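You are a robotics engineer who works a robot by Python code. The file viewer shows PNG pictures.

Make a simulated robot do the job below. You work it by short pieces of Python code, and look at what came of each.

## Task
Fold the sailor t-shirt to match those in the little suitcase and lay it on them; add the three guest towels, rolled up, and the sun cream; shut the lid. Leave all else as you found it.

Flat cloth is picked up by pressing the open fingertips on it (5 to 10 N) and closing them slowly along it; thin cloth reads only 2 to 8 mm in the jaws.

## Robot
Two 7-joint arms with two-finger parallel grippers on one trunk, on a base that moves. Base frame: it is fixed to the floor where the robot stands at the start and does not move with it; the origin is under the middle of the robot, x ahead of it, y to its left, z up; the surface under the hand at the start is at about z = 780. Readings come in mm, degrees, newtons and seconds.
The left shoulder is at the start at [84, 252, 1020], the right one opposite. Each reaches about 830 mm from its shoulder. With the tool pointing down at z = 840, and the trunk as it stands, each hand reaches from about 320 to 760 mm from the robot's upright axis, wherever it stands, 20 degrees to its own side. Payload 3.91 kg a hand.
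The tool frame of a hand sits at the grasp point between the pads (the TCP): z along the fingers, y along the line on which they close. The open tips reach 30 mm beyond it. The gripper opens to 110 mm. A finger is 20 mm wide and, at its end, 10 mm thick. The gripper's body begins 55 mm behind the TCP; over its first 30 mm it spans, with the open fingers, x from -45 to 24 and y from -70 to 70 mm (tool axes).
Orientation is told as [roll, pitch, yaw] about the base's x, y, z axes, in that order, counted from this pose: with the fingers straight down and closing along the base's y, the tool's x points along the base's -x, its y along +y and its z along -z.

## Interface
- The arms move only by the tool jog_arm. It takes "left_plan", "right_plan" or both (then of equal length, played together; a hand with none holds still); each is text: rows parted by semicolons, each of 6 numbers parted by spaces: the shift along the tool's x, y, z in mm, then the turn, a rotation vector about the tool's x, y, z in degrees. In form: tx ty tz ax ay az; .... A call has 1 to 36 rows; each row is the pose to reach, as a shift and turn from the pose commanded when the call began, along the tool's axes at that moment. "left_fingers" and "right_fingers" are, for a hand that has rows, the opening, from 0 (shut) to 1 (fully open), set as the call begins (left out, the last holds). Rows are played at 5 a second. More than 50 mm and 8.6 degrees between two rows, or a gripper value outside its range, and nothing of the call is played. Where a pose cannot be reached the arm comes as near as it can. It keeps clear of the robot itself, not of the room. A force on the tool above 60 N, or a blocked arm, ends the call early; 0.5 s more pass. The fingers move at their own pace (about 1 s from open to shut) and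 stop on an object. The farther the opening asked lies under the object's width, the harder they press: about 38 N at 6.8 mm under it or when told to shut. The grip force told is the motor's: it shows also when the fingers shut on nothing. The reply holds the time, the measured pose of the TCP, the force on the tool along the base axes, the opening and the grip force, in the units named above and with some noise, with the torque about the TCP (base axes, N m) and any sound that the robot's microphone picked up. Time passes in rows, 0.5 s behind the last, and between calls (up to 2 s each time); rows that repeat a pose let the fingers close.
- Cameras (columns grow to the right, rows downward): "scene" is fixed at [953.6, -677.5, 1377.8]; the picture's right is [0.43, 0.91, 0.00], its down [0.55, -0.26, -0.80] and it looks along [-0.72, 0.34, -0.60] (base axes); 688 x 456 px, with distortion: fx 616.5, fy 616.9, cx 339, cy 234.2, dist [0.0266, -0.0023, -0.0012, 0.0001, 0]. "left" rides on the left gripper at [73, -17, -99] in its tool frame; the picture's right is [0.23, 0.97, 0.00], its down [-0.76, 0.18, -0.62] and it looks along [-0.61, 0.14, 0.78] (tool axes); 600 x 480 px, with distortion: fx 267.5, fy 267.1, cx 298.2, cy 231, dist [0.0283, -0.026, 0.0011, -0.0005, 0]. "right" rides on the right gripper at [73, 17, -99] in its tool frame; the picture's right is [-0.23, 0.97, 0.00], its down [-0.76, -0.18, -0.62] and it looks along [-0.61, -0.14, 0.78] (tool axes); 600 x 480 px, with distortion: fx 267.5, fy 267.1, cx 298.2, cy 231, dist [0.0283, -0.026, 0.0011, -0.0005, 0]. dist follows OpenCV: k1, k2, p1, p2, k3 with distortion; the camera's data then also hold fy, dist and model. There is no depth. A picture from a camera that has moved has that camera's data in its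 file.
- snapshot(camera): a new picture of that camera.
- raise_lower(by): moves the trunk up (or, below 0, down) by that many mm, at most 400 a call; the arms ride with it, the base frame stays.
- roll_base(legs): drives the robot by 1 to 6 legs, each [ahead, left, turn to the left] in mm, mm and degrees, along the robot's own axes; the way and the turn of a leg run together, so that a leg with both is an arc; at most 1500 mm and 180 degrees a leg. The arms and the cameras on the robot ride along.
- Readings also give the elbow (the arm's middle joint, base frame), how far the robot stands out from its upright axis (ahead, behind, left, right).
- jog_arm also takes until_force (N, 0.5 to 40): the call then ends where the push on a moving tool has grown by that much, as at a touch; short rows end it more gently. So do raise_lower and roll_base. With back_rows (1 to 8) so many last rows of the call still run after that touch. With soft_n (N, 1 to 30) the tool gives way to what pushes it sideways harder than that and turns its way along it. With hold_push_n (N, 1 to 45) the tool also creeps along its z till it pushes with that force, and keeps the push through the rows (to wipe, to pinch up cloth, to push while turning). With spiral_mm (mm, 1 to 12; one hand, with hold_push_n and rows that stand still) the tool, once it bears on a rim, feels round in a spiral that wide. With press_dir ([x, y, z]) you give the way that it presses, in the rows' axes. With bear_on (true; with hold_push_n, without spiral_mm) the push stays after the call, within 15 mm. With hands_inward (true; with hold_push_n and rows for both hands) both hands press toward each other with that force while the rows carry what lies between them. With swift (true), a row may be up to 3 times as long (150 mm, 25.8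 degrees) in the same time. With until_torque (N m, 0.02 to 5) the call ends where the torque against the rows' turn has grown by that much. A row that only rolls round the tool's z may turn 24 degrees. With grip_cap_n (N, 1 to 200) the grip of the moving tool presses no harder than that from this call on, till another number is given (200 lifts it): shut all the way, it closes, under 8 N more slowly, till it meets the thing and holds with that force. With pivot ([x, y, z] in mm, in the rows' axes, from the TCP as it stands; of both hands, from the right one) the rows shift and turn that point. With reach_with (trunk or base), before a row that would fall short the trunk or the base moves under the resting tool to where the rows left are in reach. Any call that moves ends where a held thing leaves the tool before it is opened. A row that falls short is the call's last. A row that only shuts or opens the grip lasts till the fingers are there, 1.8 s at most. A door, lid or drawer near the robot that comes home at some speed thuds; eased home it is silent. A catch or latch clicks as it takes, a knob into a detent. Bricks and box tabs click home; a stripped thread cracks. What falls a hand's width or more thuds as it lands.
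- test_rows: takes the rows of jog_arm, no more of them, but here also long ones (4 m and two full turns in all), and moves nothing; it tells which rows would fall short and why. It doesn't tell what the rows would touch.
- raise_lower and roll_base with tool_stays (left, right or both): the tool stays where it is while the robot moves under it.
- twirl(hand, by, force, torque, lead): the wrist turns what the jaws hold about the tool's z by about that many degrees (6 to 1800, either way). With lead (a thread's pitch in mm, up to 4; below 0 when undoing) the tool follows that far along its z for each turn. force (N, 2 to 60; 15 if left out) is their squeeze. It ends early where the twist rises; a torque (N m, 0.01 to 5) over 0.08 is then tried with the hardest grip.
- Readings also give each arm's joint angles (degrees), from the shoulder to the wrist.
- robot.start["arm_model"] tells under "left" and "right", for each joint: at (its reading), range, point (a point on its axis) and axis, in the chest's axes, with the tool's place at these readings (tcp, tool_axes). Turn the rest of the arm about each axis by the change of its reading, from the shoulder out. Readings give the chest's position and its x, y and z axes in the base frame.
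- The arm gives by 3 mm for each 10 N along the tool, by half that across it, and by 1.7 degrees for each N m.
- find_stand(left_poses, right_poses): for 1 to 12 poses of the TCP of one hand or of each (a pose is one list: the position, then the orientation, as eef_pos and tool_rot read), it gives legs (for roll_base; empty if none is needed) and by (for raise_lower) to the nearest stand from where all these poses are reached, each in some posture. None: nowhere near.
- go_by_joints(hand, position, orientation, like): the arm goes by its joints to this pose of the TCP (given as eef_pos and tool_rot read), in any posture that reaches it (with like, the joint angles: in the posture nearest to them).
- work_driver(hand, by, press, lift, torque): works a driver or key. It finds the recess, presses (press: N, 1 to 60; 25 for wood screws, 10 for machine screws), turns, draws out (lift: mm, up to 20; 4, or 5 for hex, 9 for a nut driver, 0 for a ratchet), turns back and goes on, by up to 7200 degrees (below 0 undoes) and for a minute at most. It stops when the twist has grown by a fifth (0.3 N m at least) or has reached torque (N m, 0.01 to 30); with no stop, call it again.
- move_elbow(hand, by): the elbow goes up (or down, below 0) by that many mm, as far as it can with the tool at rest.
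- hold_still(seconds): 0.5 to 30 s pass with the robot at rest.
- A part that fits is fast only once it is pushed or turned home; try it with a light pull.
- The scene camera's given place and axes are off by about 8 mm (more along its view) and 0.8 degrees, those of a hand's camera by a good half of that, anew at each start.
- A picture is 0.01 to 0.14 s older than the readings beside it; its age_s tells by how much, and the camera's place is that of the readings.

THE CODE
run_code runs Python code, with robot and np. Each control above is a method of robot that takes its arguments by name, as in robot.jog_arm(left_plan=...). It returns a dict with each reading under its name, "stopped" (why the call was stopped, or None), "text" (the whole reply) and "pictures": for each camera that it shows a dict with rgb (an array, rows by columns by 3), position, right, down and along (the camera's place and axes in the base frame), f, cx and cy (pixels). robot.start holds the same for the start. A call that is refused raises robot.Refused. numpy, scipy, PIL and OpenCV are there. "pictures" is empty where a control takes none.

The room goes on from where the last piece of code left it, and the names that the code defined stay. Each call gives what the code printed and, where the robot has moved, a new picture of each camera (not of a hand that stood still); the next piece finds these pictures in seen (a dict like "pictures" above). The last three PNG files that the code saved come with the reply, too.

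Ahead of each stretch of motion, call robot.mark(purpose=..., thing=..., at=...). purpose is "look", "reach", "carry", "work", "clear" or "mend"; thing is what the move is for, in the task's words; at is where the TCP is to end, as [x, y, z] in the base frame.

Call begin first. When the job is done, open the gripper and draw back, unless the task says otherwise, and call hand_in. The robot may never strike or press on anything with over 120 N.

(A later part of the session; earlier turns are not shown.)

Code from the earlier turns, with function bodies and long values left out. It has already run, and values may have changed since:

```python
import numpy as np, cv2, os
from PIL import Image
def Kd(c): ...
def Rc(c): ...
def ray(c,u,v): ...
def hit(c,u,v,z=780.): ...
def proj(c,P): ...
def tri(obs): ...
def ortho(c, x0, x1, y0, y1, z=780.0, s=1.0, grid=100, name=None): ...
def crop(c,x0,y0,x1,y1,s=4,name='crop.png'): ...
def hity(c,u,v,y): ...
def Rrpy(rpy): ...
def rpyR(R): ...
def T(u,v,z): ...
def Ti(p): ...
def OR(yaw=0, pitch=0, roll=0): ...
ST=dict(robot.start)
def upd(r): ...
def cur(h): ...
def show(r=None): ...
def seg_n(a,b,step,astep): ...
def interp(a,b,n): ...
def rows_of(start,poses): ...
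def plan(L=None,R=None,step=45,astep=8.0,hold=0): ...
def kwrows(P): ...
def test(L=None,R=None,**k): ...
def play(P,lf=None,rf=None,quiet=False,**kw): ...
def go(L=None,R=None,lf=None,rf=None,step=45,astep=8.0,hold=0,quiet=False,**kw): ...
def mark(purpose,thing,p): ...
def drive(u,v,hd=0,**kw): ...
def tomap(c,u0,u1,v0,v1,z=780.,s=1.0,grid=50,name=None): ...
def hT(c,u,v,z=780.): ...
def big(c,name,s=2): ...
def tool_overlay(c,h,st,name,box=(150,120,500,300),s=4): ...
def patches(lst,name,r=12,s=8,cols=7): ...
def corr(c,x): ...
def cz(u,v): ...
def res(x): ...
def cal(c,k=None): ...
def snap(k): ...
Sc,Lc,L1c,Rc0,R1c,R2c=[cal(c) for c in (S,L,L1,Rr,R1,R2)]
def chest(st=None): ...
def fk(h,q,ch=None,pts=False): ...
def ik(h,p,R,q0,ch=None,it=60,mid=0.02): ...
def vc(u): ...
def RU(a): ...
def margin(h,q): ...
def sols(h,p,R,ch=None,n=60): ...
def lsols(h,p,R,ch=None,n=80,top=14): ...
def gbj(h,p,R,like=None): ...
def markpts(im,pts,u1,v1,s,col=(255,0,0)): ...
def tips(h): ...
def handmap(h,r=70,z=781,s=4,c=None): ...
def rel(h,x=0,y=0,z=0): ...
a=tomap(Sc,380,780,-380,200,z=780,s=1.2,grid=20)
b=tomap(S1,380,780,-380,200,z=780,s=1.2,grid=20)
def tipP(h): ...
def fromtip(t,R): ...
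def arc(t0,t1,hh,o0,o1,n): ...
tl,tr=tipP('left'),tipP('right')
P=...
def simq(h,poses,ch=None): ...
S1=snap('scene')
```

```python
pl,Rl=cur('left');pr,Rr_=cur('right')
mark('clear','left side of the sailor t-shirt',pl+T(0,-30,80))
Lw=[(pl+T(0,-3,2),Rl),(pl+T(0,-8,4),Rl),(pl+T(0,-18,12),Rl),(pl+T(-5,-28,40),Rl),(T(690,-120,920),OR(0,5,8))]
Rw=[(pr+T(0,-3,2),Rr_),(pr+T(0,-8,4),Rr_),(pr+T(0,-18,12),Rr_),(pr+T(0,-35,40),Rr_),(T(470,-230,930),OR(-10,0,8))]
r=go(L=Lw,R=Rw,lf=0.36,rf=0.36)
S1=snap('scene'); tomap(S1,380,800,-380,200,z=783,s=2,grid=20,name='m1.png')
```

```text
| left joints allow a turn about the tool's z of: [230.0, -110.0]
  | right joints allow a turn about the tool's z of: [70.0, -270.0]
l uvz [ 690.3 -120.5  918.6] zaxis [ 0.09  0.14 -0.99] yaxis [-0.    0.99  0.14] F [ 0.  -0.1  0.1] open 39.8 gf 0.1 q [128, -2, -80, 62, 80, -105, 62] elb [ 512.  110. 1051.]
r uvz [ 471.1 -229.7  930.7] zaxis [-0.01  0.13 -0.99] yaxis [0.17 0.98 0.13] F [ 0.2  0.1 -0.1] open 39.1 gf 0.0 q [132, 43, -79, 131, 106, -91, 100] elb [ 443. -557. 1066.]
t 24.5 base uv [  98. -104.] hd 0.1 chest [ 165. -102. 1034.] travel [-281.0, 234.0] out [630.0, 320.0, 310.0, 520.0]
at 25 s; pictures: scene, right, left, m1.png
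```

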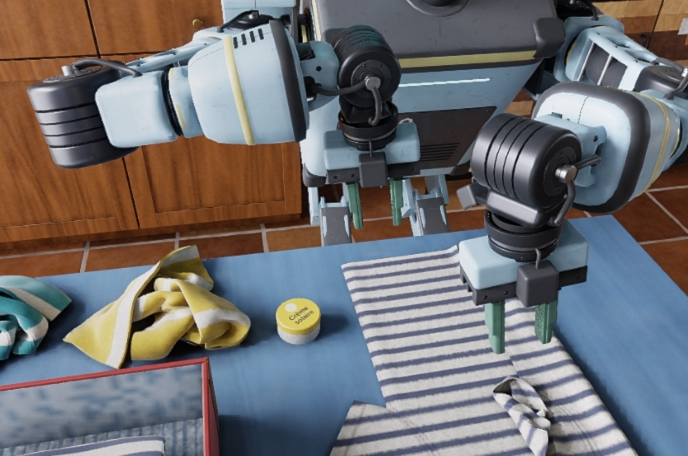

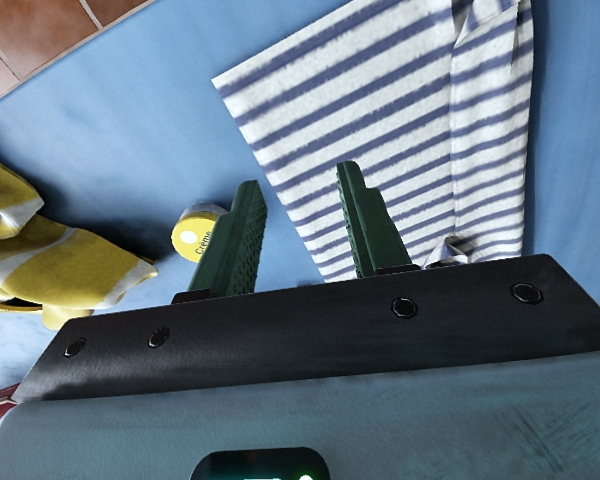

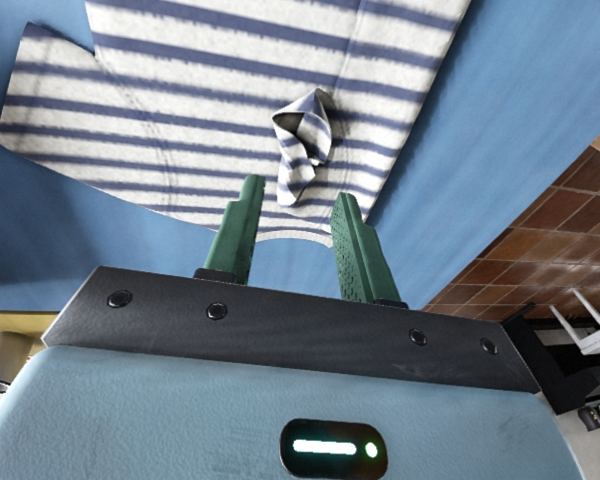

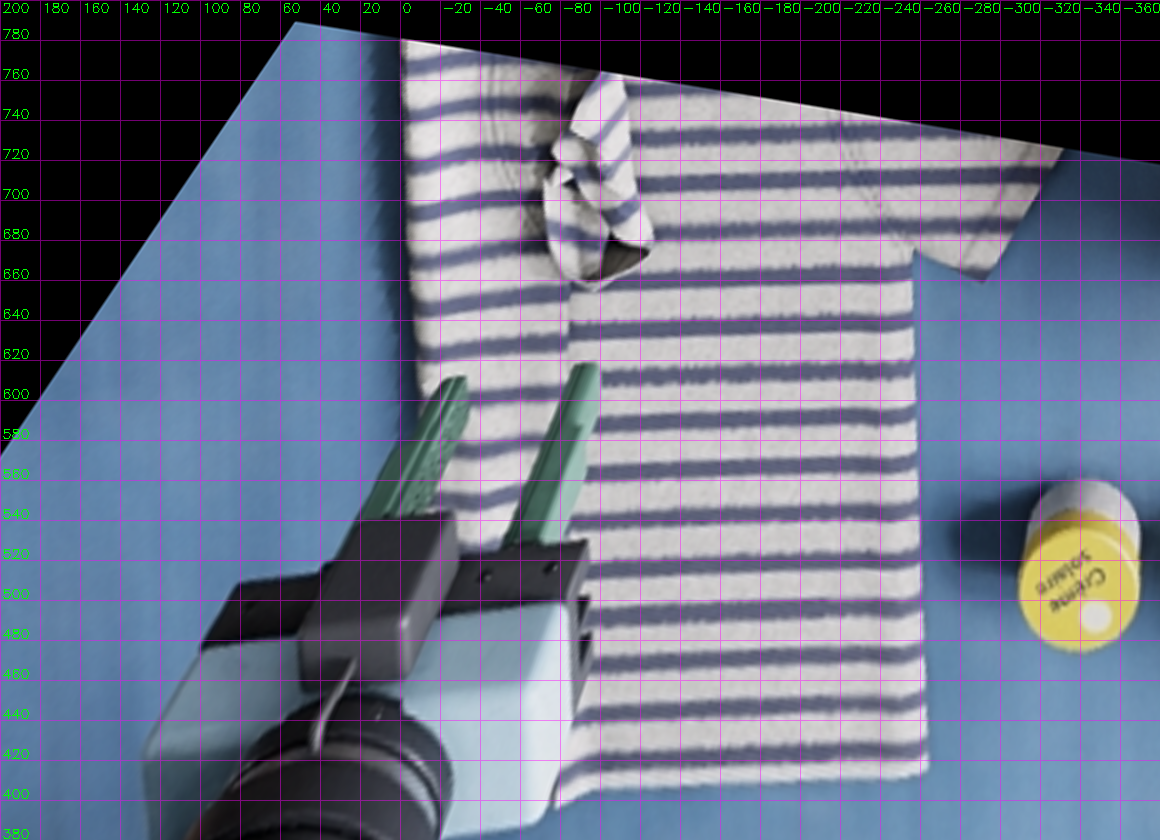

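```python
Lx=snap('left');Rx=snap('right')
a=Image.fromarray(Lx['rgb'][60:260,220:420]).resize((700,700),Image.LANCZOS)
b=Image.fromarray(S1['rgb'][356:456,470:570]).resize((700,700),Image.LANCZOS)
Image.fromarray(np.hstack([a,b])).save('c1.png')
tomap(Lx,600,900,-380,60,z=783,s=2.5,grid=20,name='m1.png')
tomap(Rx,380,720,-380,60,z=783,s=2.5,grid=20,name='m2.png')
print(tri([(S1,513,376),(Lx,320,88)]),tri([(S1,492,396),(Lx,272,116)]))
print(Ti(tri([(S1,513,376),(Lx,320,88)])[0]),Ti(tri([(S1,492,396),(Lx,272,116)])[0]))
```

```text
(array([ 612.59511018, -267.32647369,  790.28606965]), [array([-0.2,  0. ]), array([0.2, 0.2])]) (array([ 628.17182339, -307.65773361,  792.30425166]), [array([ 1.7, -0. ]), array([-2.2, -1.3])])
[661.59031084 -95.04984566 790.28606965] [ 687.31796126 -129.79653652  792.30425166]
at 25 s; pictures: c1.png, m1.png, m2.png
```

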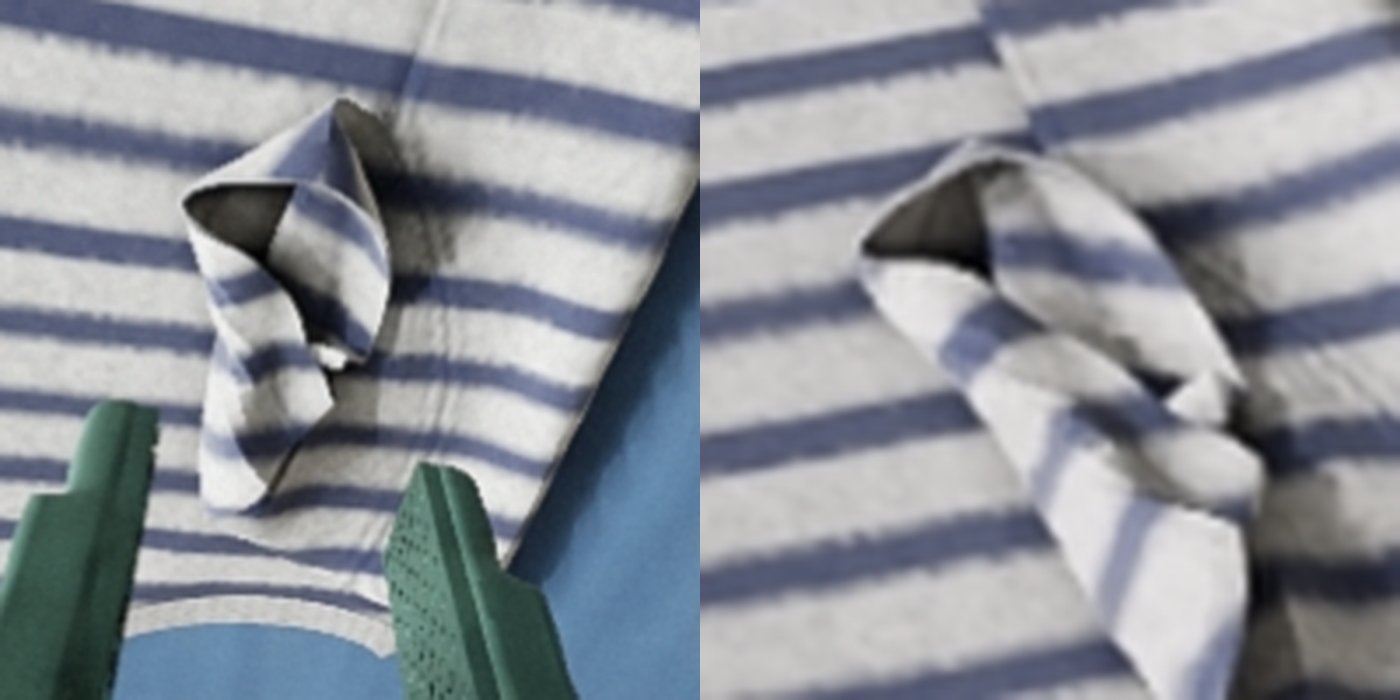

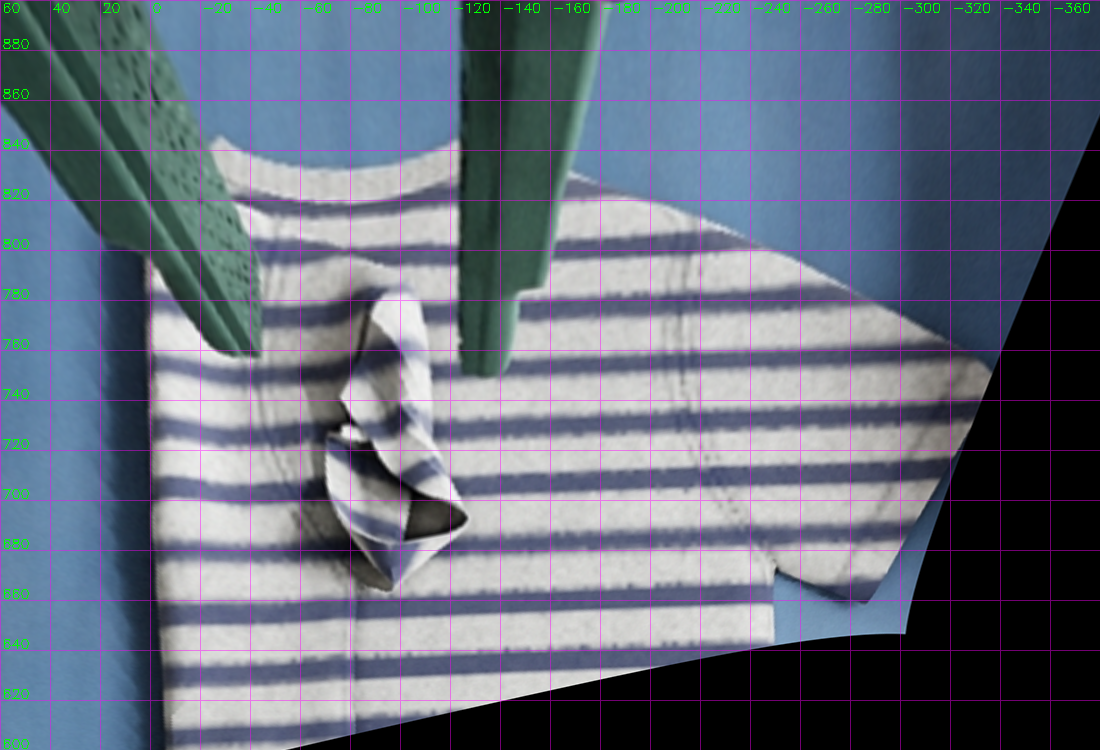

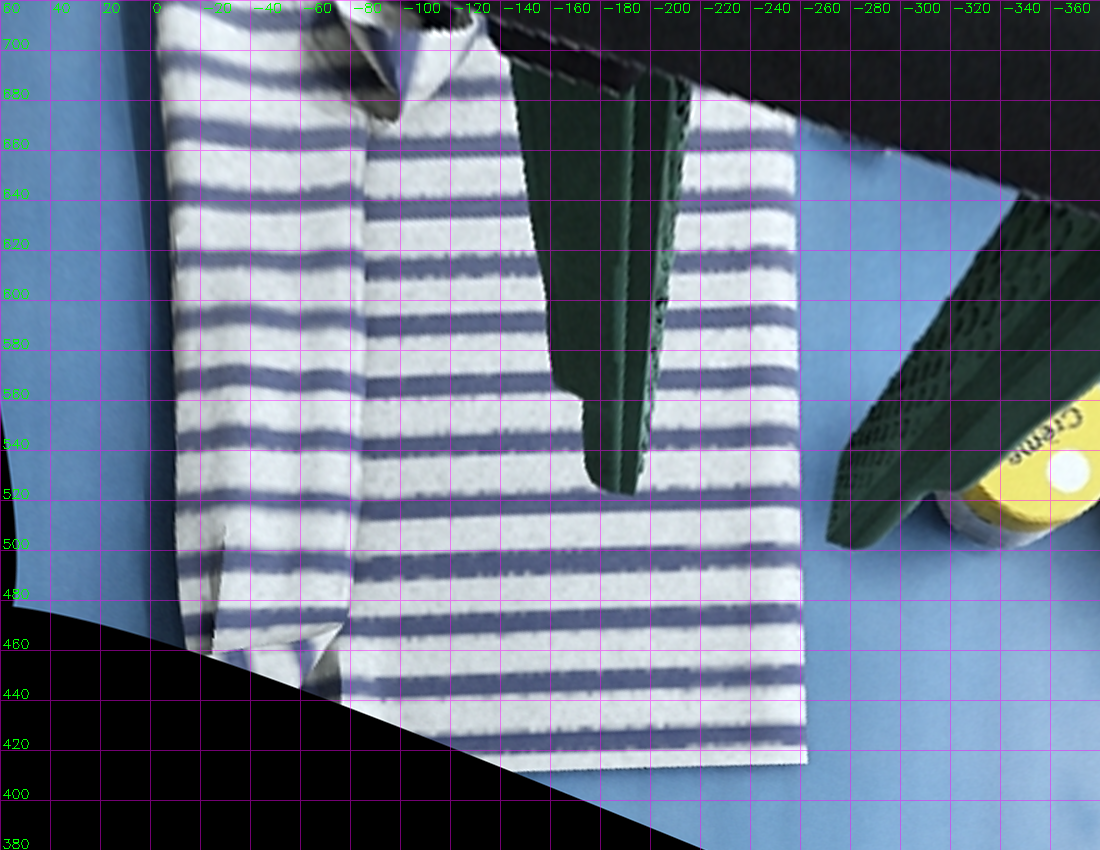

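```python
zt=786+30
Lw=[(T(722,-45,850),OR(-80)),(T(725,-42,zt),OR(-90),20),(T(730,-178,zt-1),OR(-90),20),(T(715,-185,880),OR(-80))]
Rw=[(T(640,-370,935),OR(10))]
test(L=Lw,R=Rw)
mark('work','smooth the left sleeve of the sailor t-shirt',Lw[2][0])
r=go(L=Lw,R=Rw,lf=0.27,rf=0.38)
S1=snap('scene'); tomap(S1,380,800,-380,200,z=783,s=2,grid=20,name='m1.png')
```

```text
rows 22 left hand would fall short: row 20, 21, 22 (row 20: the arm would meet the robot's body; short by 14.0 mm and 0.0 degrees; no clear posture reaches the last pose from here; it does with the base 100.0 mm ahead and 0.0 to the left; it does with the tool turned by [-1.0, -15.0, 0.0] degrees about the base axes; with reach_with the robot looks for a place from which the rows are in reach)
  | left hand out of reach, approached as far as the arm can: row 20 (row 20: the arm would meet the robot's body; short by 14.0 mm and 0.0 degrees)
  | left joints allow a turn about the tool's z of: [130.0, -210.0]
  | right joints allow a turn about the tool's z of: [130.0, -210.0]
l uvz [ 729.2 -164.4  815. ] zaxis [-0.  0. -1.] yaxis [ 1.  0. -0.] F [-0.3  0.2  0.1] open 29.9 gf 0.1 q [120, -14, -82, 32, 80, -91, -44] elb [ 497.   38. 1003.]
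r uvz [ 640.1 -370.   934.3] zaxis [-0. -0. -1.] yaxis [-0.18  0.98  0.  ] F [ 0.2  0.1 -0.1] open 42.2 gf 0.1 q [131, 48, -82, 97, 96, -103, 40] elb [ 426. -581. 1055.]
t 29.2 base uv [  98. -104.] hd 0.1 chest [ 165. -103. 1033.] travel [-281.0, 234.0] out [680.0, 320.0, 320.0, 550.0]
at 29 s; pictures: scene, right, left, m1.png
```

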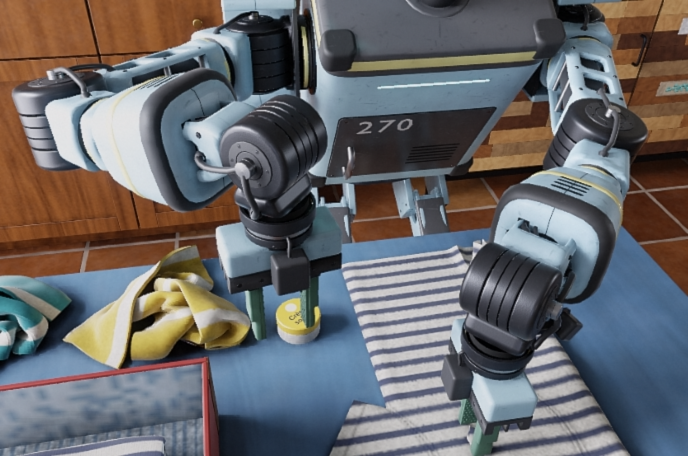

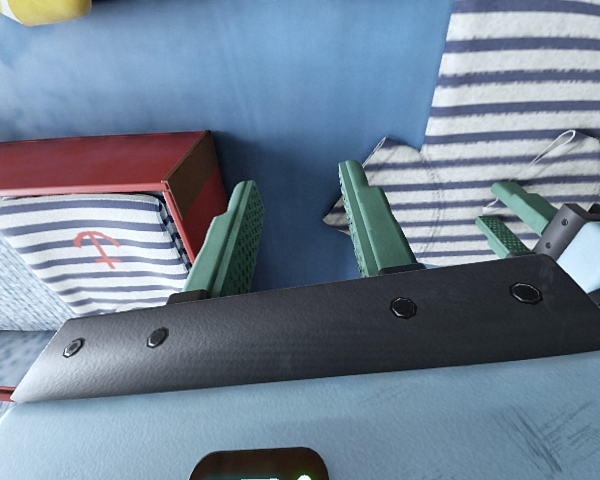

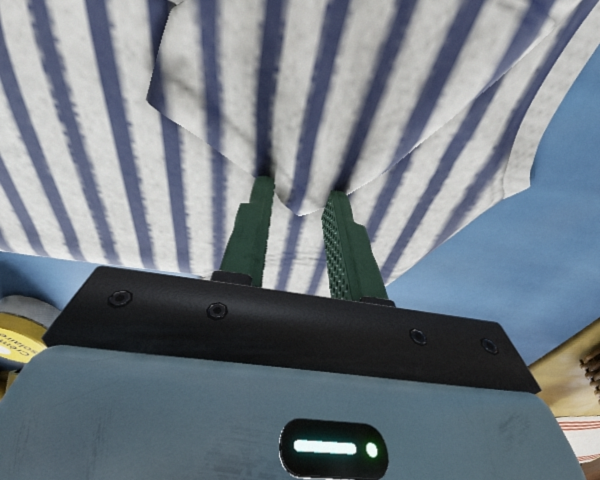

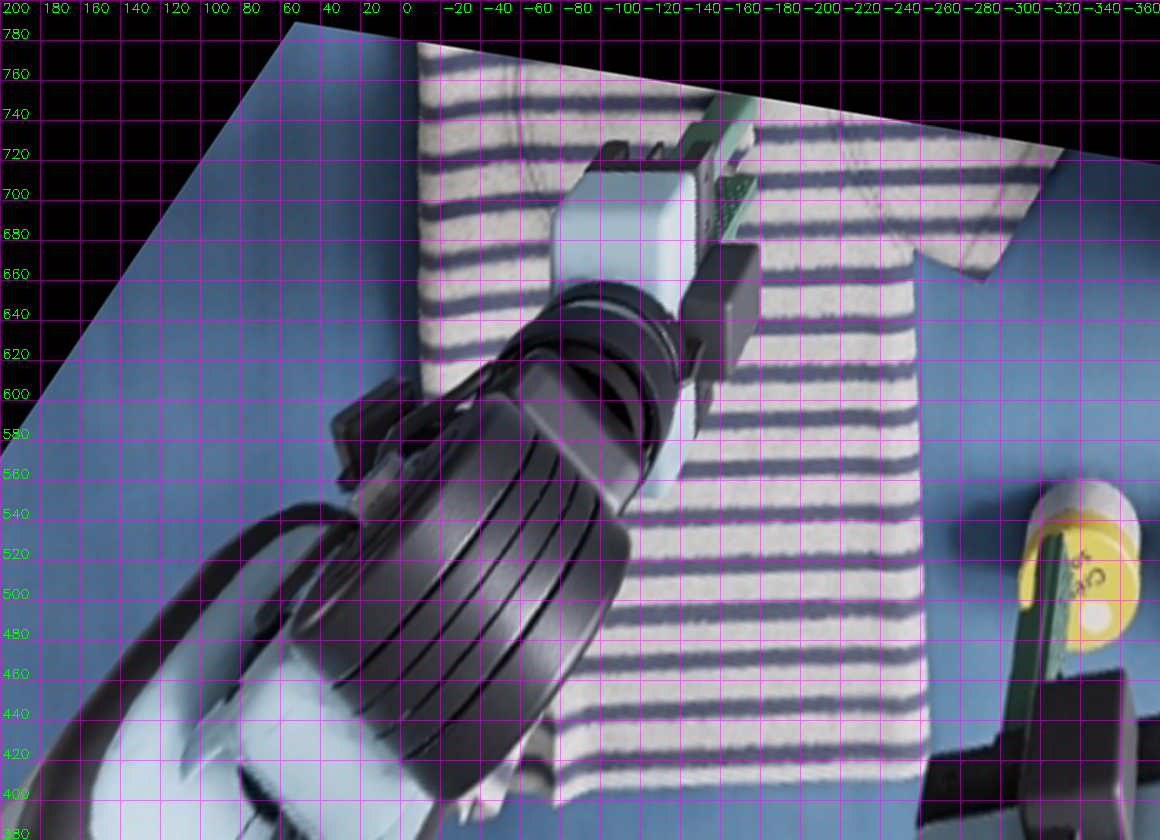

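```python
def chk(P):
    t=robot.test_rows(**kwrows(P))['text']
    if 'every row is in reach' not in t: print('NOT OK:',t[:900]); return False
    return True
def go(L=None,R=None,lf=None,rf=None,step=45,astep=8.0,hold=0,quiet=False,force=False,**kw):
    P=plan(L,R,step,astep,hold)
    if not chk(P) and not force: raise RuntimeError('rows fall short')
    return play(P,lf,rf,quiet,**kw)
Rx=snap('right'); print(hT(Rx,323,219,782),hT(Rx,386,136,782))
Lw=[(T(715,-155,860),OR(-85)),(T(520,-90,930),OR(-55))]
Rw=[(T(660,-360,930),OR(10)),(T(730,-320,900),OR(14))]
mark('reach','right sleeve and hem corner of the sailor t-shirt',Rw[-1][0])
r=go(L=Lw,R=Rw,lf=0.32,rf=0.36)
S1=snap('scene'); tomap(S1,360,800,-380,100,z=783,s=2,grid=20,name='m1.png')
Rx=snap('right'); tomap(Rx,640,880,-420,-140,z=783,s=3,grid=20,name='m2.png')
crop(S1,420,220,540,300,8,'c1.png')
```

```text
[ 750.3 -348.8  782. ] [ 659.  -292.8  782. ]
  | left joints allow a turn about the tool's z of: [210.0, -150.0]
  | right joints allow a turn about the tool's z of: [140.0, -200.0]
l uvz [519.2 -89.1 930.6] zaxis [ 0.01 -0.   -1.  ] yaxis [0.82 0.58 0.01] F [-0.2 -0.1  0. ] open 35.0 gf 0.1 q [131, 16, -79, 108, 99, -100, 39] elb [ 508.  214. 1060.]
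r uvz [ 729.6 -319.8  900.2] zaxis [ 0. -0. -1.] yaxis [-0.24  0.97 -0.  ] F [ 0.2 -0.   0.6] open 39.1 gf 0.1 q [128, 31, -84, 72, 90, -99, 28] elb [ 483. -499. 1043.]
t 31.1 base uv [  98. -104.] hd 0.1 chest [ 166. -102. 1031.] travel [-281.0, 234.0] out [680.0, 320.0, 370.0, 470.0]
at 31 s; pictures: scene, right, left, m1.png, m2.png, c1.png
```

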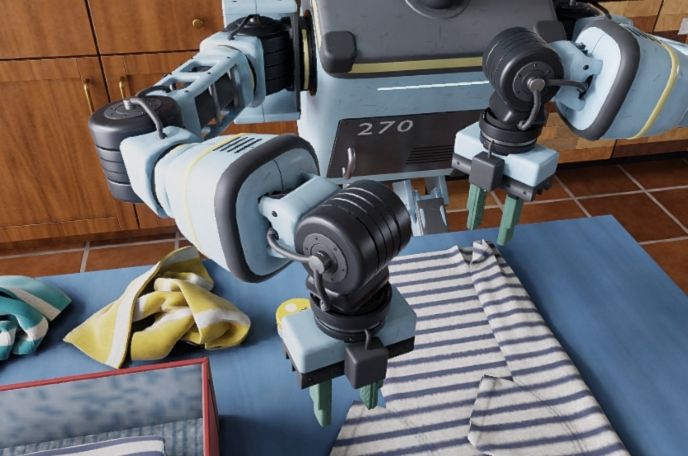

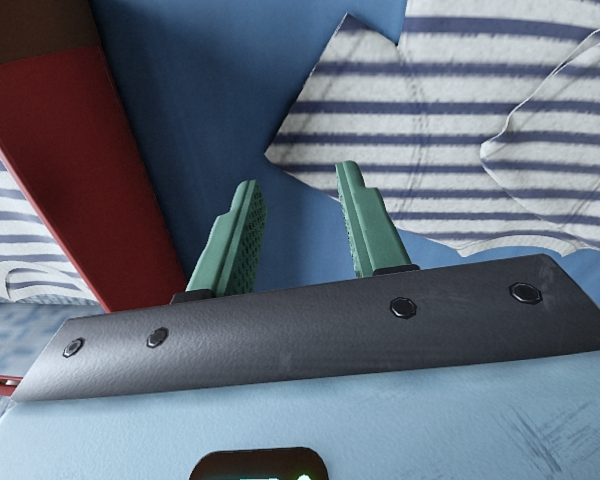

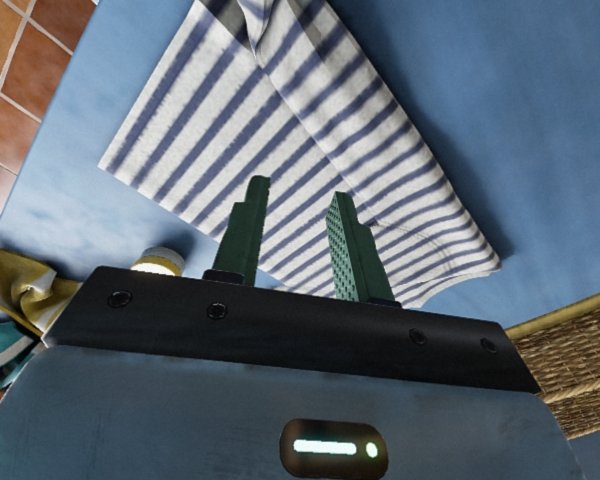

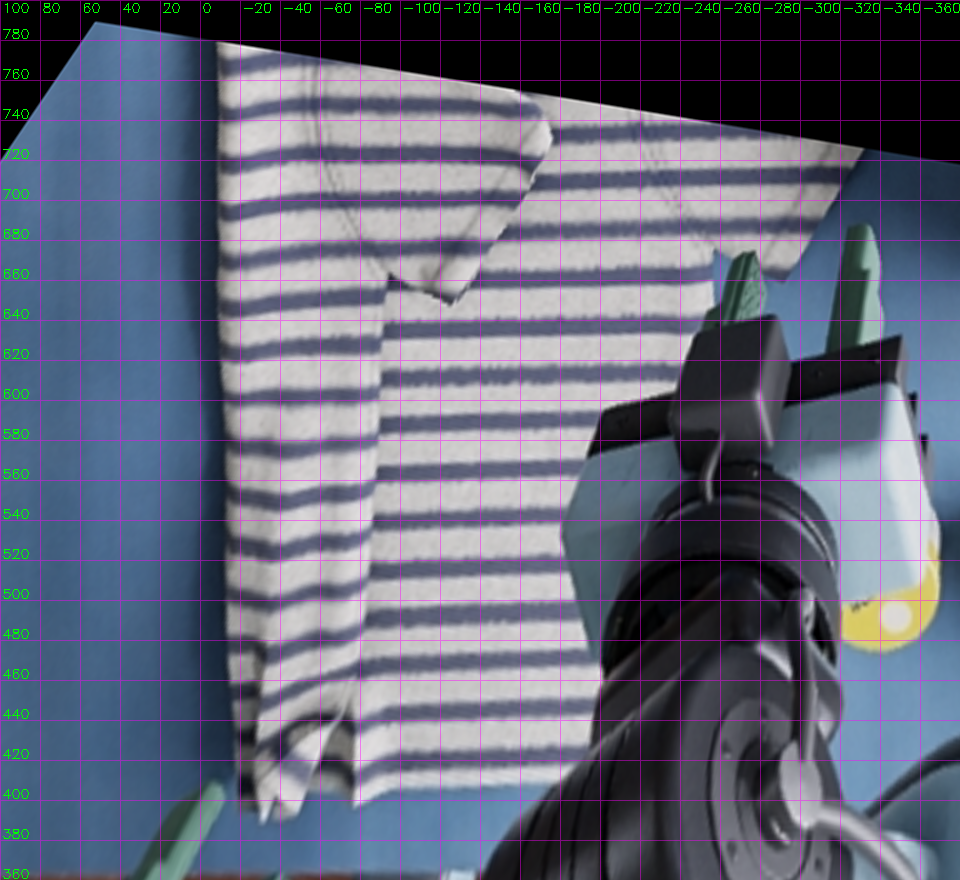

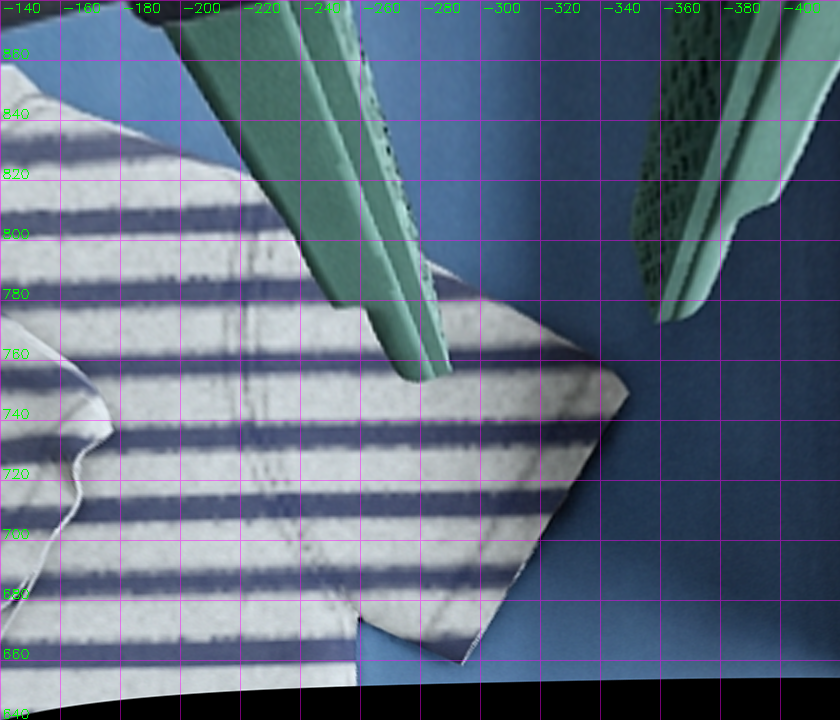

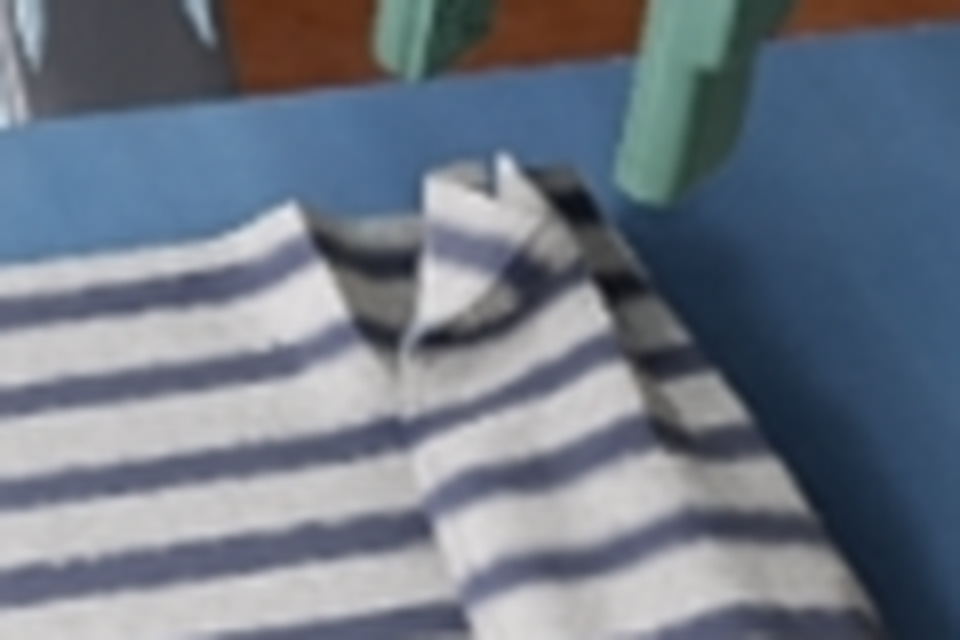

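```python
zt=789+30
Lw=[(T(450,-24,850),OR(-80)),(T(442,-26,zt),OR(-85),20),(T(412,-105,zt-1),OR(-85),20)]
mark('work','smooth the left hem corner of the sailor t-shirt',Lw[2][0])
r=go(L=Lw,lf=0.14,quiet=True)
Lx=snap('left'); print(hT(Lx,98,165,781))
Lw=[(T(420,-140,845),OR(-72)),(T(434,-238,828),OR(-45))]
Rw=[(T(738,-320,865),OR(14)),(T(744,-320,826),OR(14))]
mark('reach','right sleeve and hem corner of the sailor t-shirt',Lw[-1][0])
r=go(L=Lw,R=Rw,lf=0.31,rf=0.33)
Image.fromarray(np.hstack([handmap('left'),handmap('right')])).save('m1.png')
```

```text
| left joints allow a turn about the tool's z of: [200.0, -140.0]
[ 303.2 -125.4  781. ]
  | left joints allow a turn about the tool's z of: [230.0, -110.0]
  | right joints allow a turn about the tool's z of: [140.0, -190.0]
l uvz [ 434.1 -237.4  828.2] zaxis [-0. -0. -1.] yaxis [ 0.71  0.71 -0.01] F [0.1 0.3 0. ] open 34.0 gf 0.0 q [120, -10, -86, 99, 86, -95, 64] elb [504.  63. 994.]
r uvz [ 744.4 -319.2  825.3] zaxis [-0.    0.01 -1.  ] yaxis [-0.25  0.97  0.01] F [ 0.5  0.2 -0.1] open 36.0 gf 0.1 q [122, 29, -87, 68, 88, -91, 25] elb [ 488. -490. 1010.]
t 35.4 base uv [  99. -104.] hd 0.1 chest [ 166. -102. 1031.] travel [-281.0, 234.0] out [700.0, 320.0, 320.0, 460.0]
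at 35 s; pictures: scene, right, left, m1.png
```

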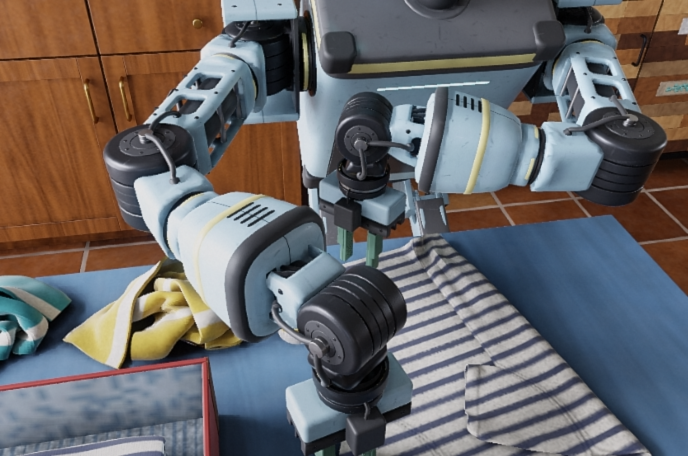

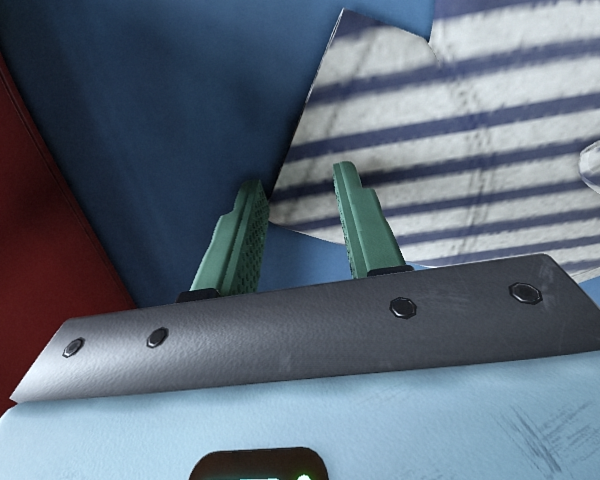

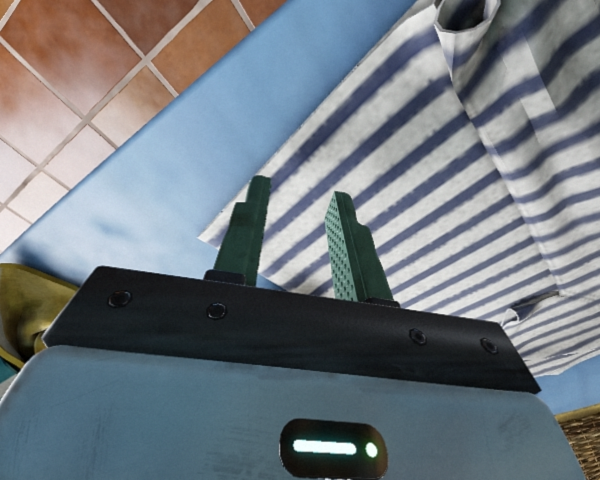

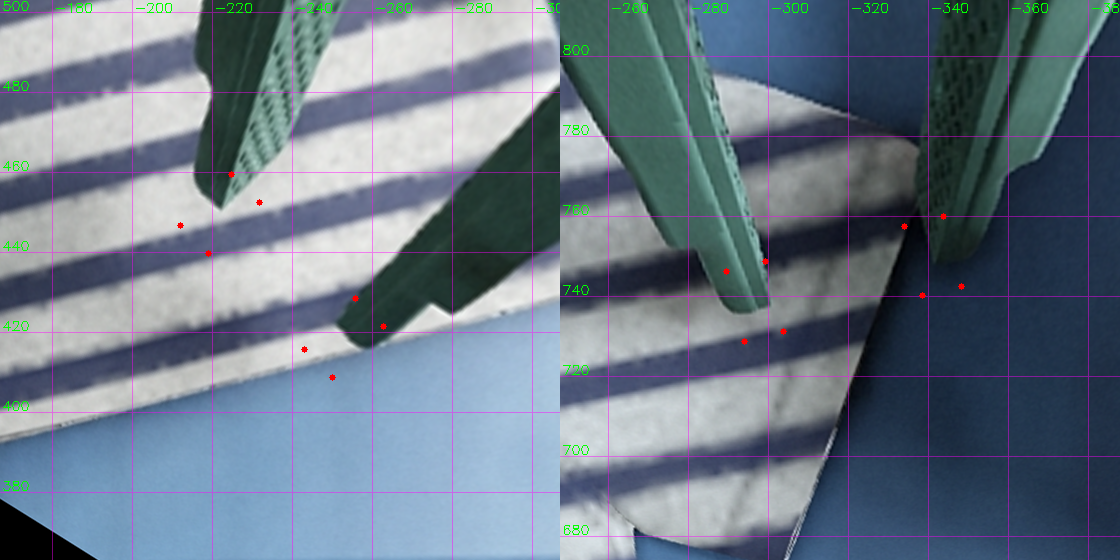

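```python
S1=snap('scene');Lx=snap('left');Rx=snap('right')
tomap(S1,340,800,-400,100,z=782,s=2,grid=20,name='m1.png')
tomap(Lx,340,860,-400,100,z=782,s=2,grid=20,name='m2.png')
crop(S1,380,220,500,300,8,'c1.png')
print('hemR',hT(Lx,197,237,781),'slv tip',hT(Rx,268,222,782),'pit',hT(Rx,430,40,781),'slvlow',hT(Rx,344,8,782))
```

```text
hemR [ 432.4 -322.5  781. ] slv tip [ 777.9 -337.5  782. ] pit [ 681.4 -265.8  781. ] slvlow [ 672.2 -303.3  782. ]
at 35 s; pictures: m1.png, m2.png, c1.png
```

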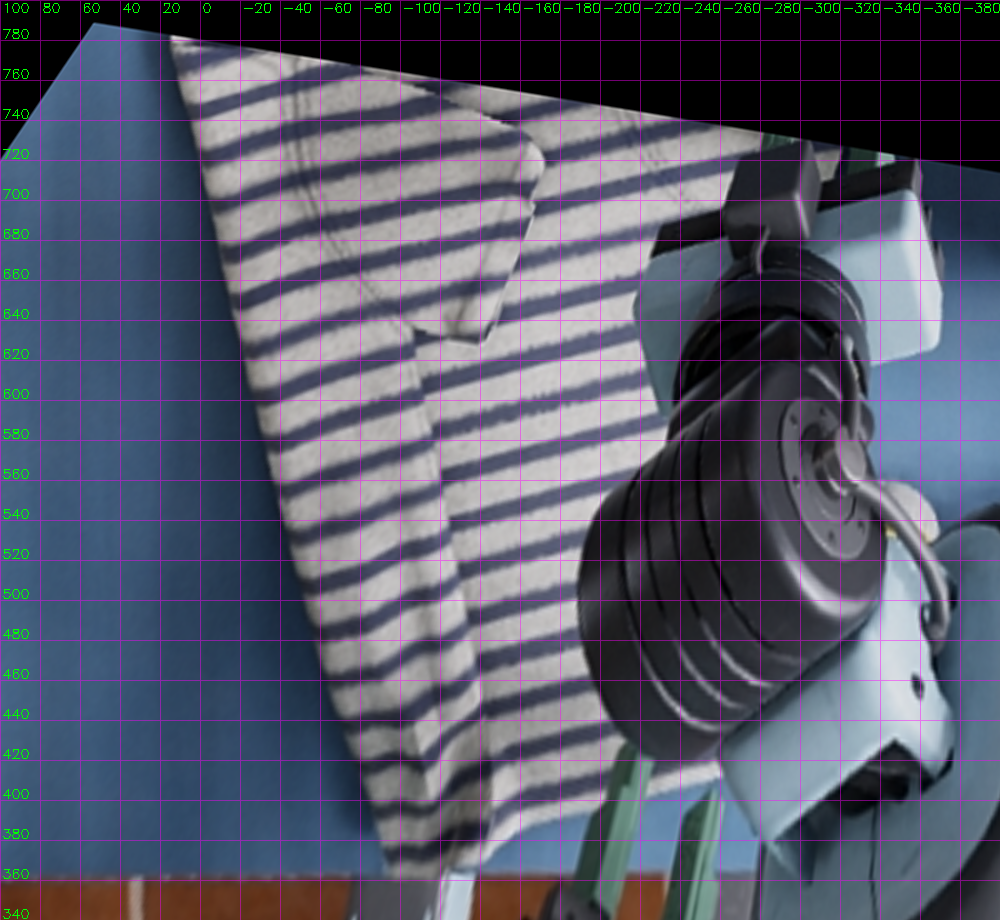

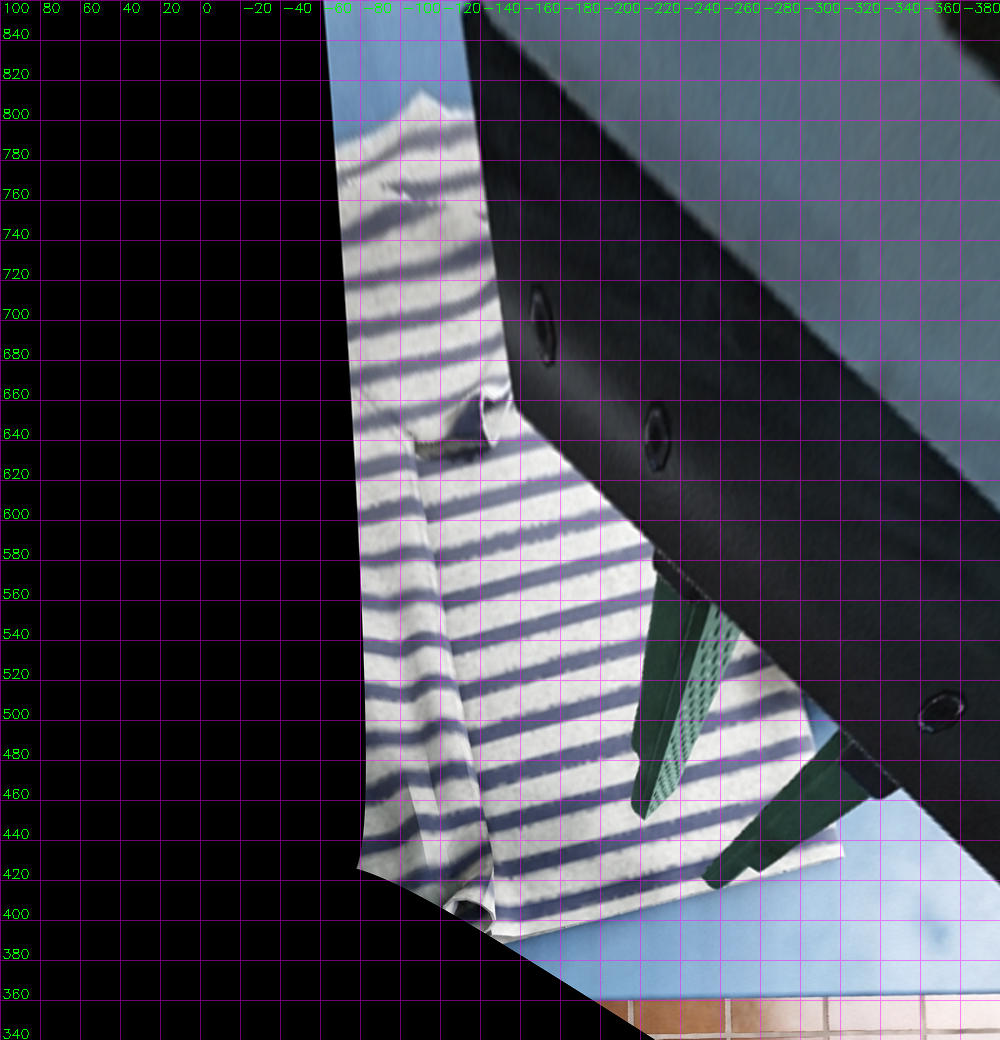

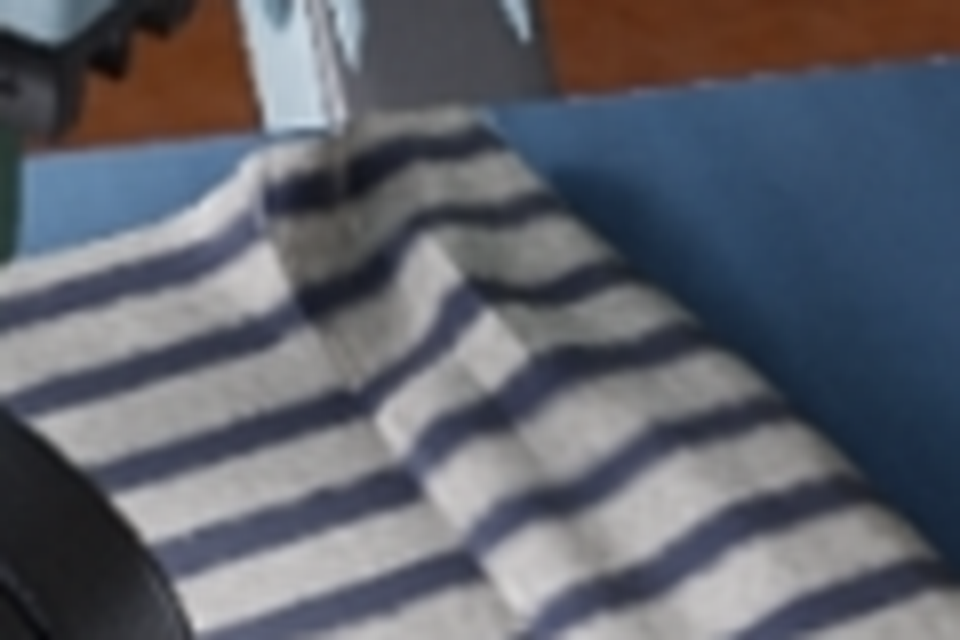

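```python
Lw=[(T(448,-296,822),OR(-31.5))]
Rw=[(T(767,-310.5,822),OR(28))]
mark('reach','right sleeve and hem corner of the sailor t-shirt',Lw[-1][0])
r=go(L=Lw,R=Rw,step=25)
Image.fromarray(np.hstack([handmap('left'),handmap('right')])).save('m1.png')
```

```text
NOT OK: left hand would fall short: row 2, 3 (row 2: the arm would meet the robot's body; short by 10.0 mm and 2.0 degrees; no clear posture reaches the last pose from here; it does with the base -71.0 mm ahead and -71.0 to the left; it does with the tool turned by [-10.0, 11.0, 0.0] degrees about the base axes; with reach_with the robot looks for a place from which the rows are in reach)
Traceback (most recent call last):
  File "code28", line 5, in <module>
    r=go(L=Lw,R=Rw,step=25)
  File "code25", line 8, in go
    if not chk(P) and not force: raise RuntimeError('rows fall short')
                                 ^^^^^^^^^^^^^^^^^^^^^^^^^^^^^^^^^^^^^
RuntimeError: rows fall short
at 35 s; pictures: scene
```

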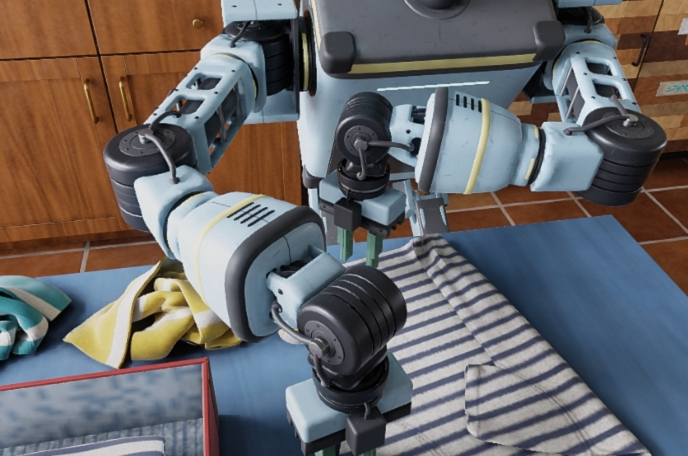

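```python
mark('reach','right sleeve and hem corner of the sailor t-shirt',T(443,-284,828))
r=drive(88,-238,14)
Lw=[(T(448,-296,822),OR(-31.5))]
Rw=[(T(767,-310.5,822),OR(28))]
r=go(L=Lw,R=Rw,step=15)
Image.fromarray(np.hstack([handmap('left'),handmap('right')])).save('m1.png')
```

```text
l uvz [ 444.9 -285.3  828.5] zaxis [-0. -0. -1.] yaxis [ 0.52  0.85 -0.01] F [ 0.1  0.  -0.2] open 34.0 gf 0.0 q [120, -10, -86, 99, 86, -95, 64] elb [442.  23. 994.]
r uvz [ 765.9 -290.4  825.9] zaxis [-0.    0.01 -1.  ] yaxis [-0.47  0.88  0.01] F [-0.3  0.2 -0.1] open 36.0 gf 0.0 q [122, 29, -87, 68, 88, -91, 25] elb [ 558. -518. 1010.]
t 37.3 base uv [  90. -235.] hd 13.8 chest [ 153. -218. 1031.] travel [-280.0, 235.0] out [700.0, 320.0, 320.0, 460.0]
  | left joints allow a turn about the tool's z of: [230.0, -110.0]
  | right joints allow a turn about the tool's z of: [150.0, -190.0]
l uvz [ 448.3 -296.7  822.1] zaxis [-0. -0. -1.] yaxis [ 0.52  0.85 -0.  ] F [-0.1  0.3  0.1] open 34.0 gf 0.1 q [119, -12, -87, 96, 85, -94, 63] elb [441.  11. 991.]
r uvz [ 766.5 -310.7  822. ] zaxis [ 0. -0. -1.] yaxis [-0.47  0.88 -0.  ] F [-0.4  0.4  0.4] open 36.0 gf 0.0 q [122, 32, -87, 70, 87, -91, 24] elb [ 554. -535. 1008.]
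t 38.1 base uv [  90. -236.] hd 13.8 chest [ 153. -219. 1031.] travel [-280.0, 235.0] out [690.0, 320.0, 320.0, 470.0]
at 38 s; pictures: scene, right, left, m1.png
```

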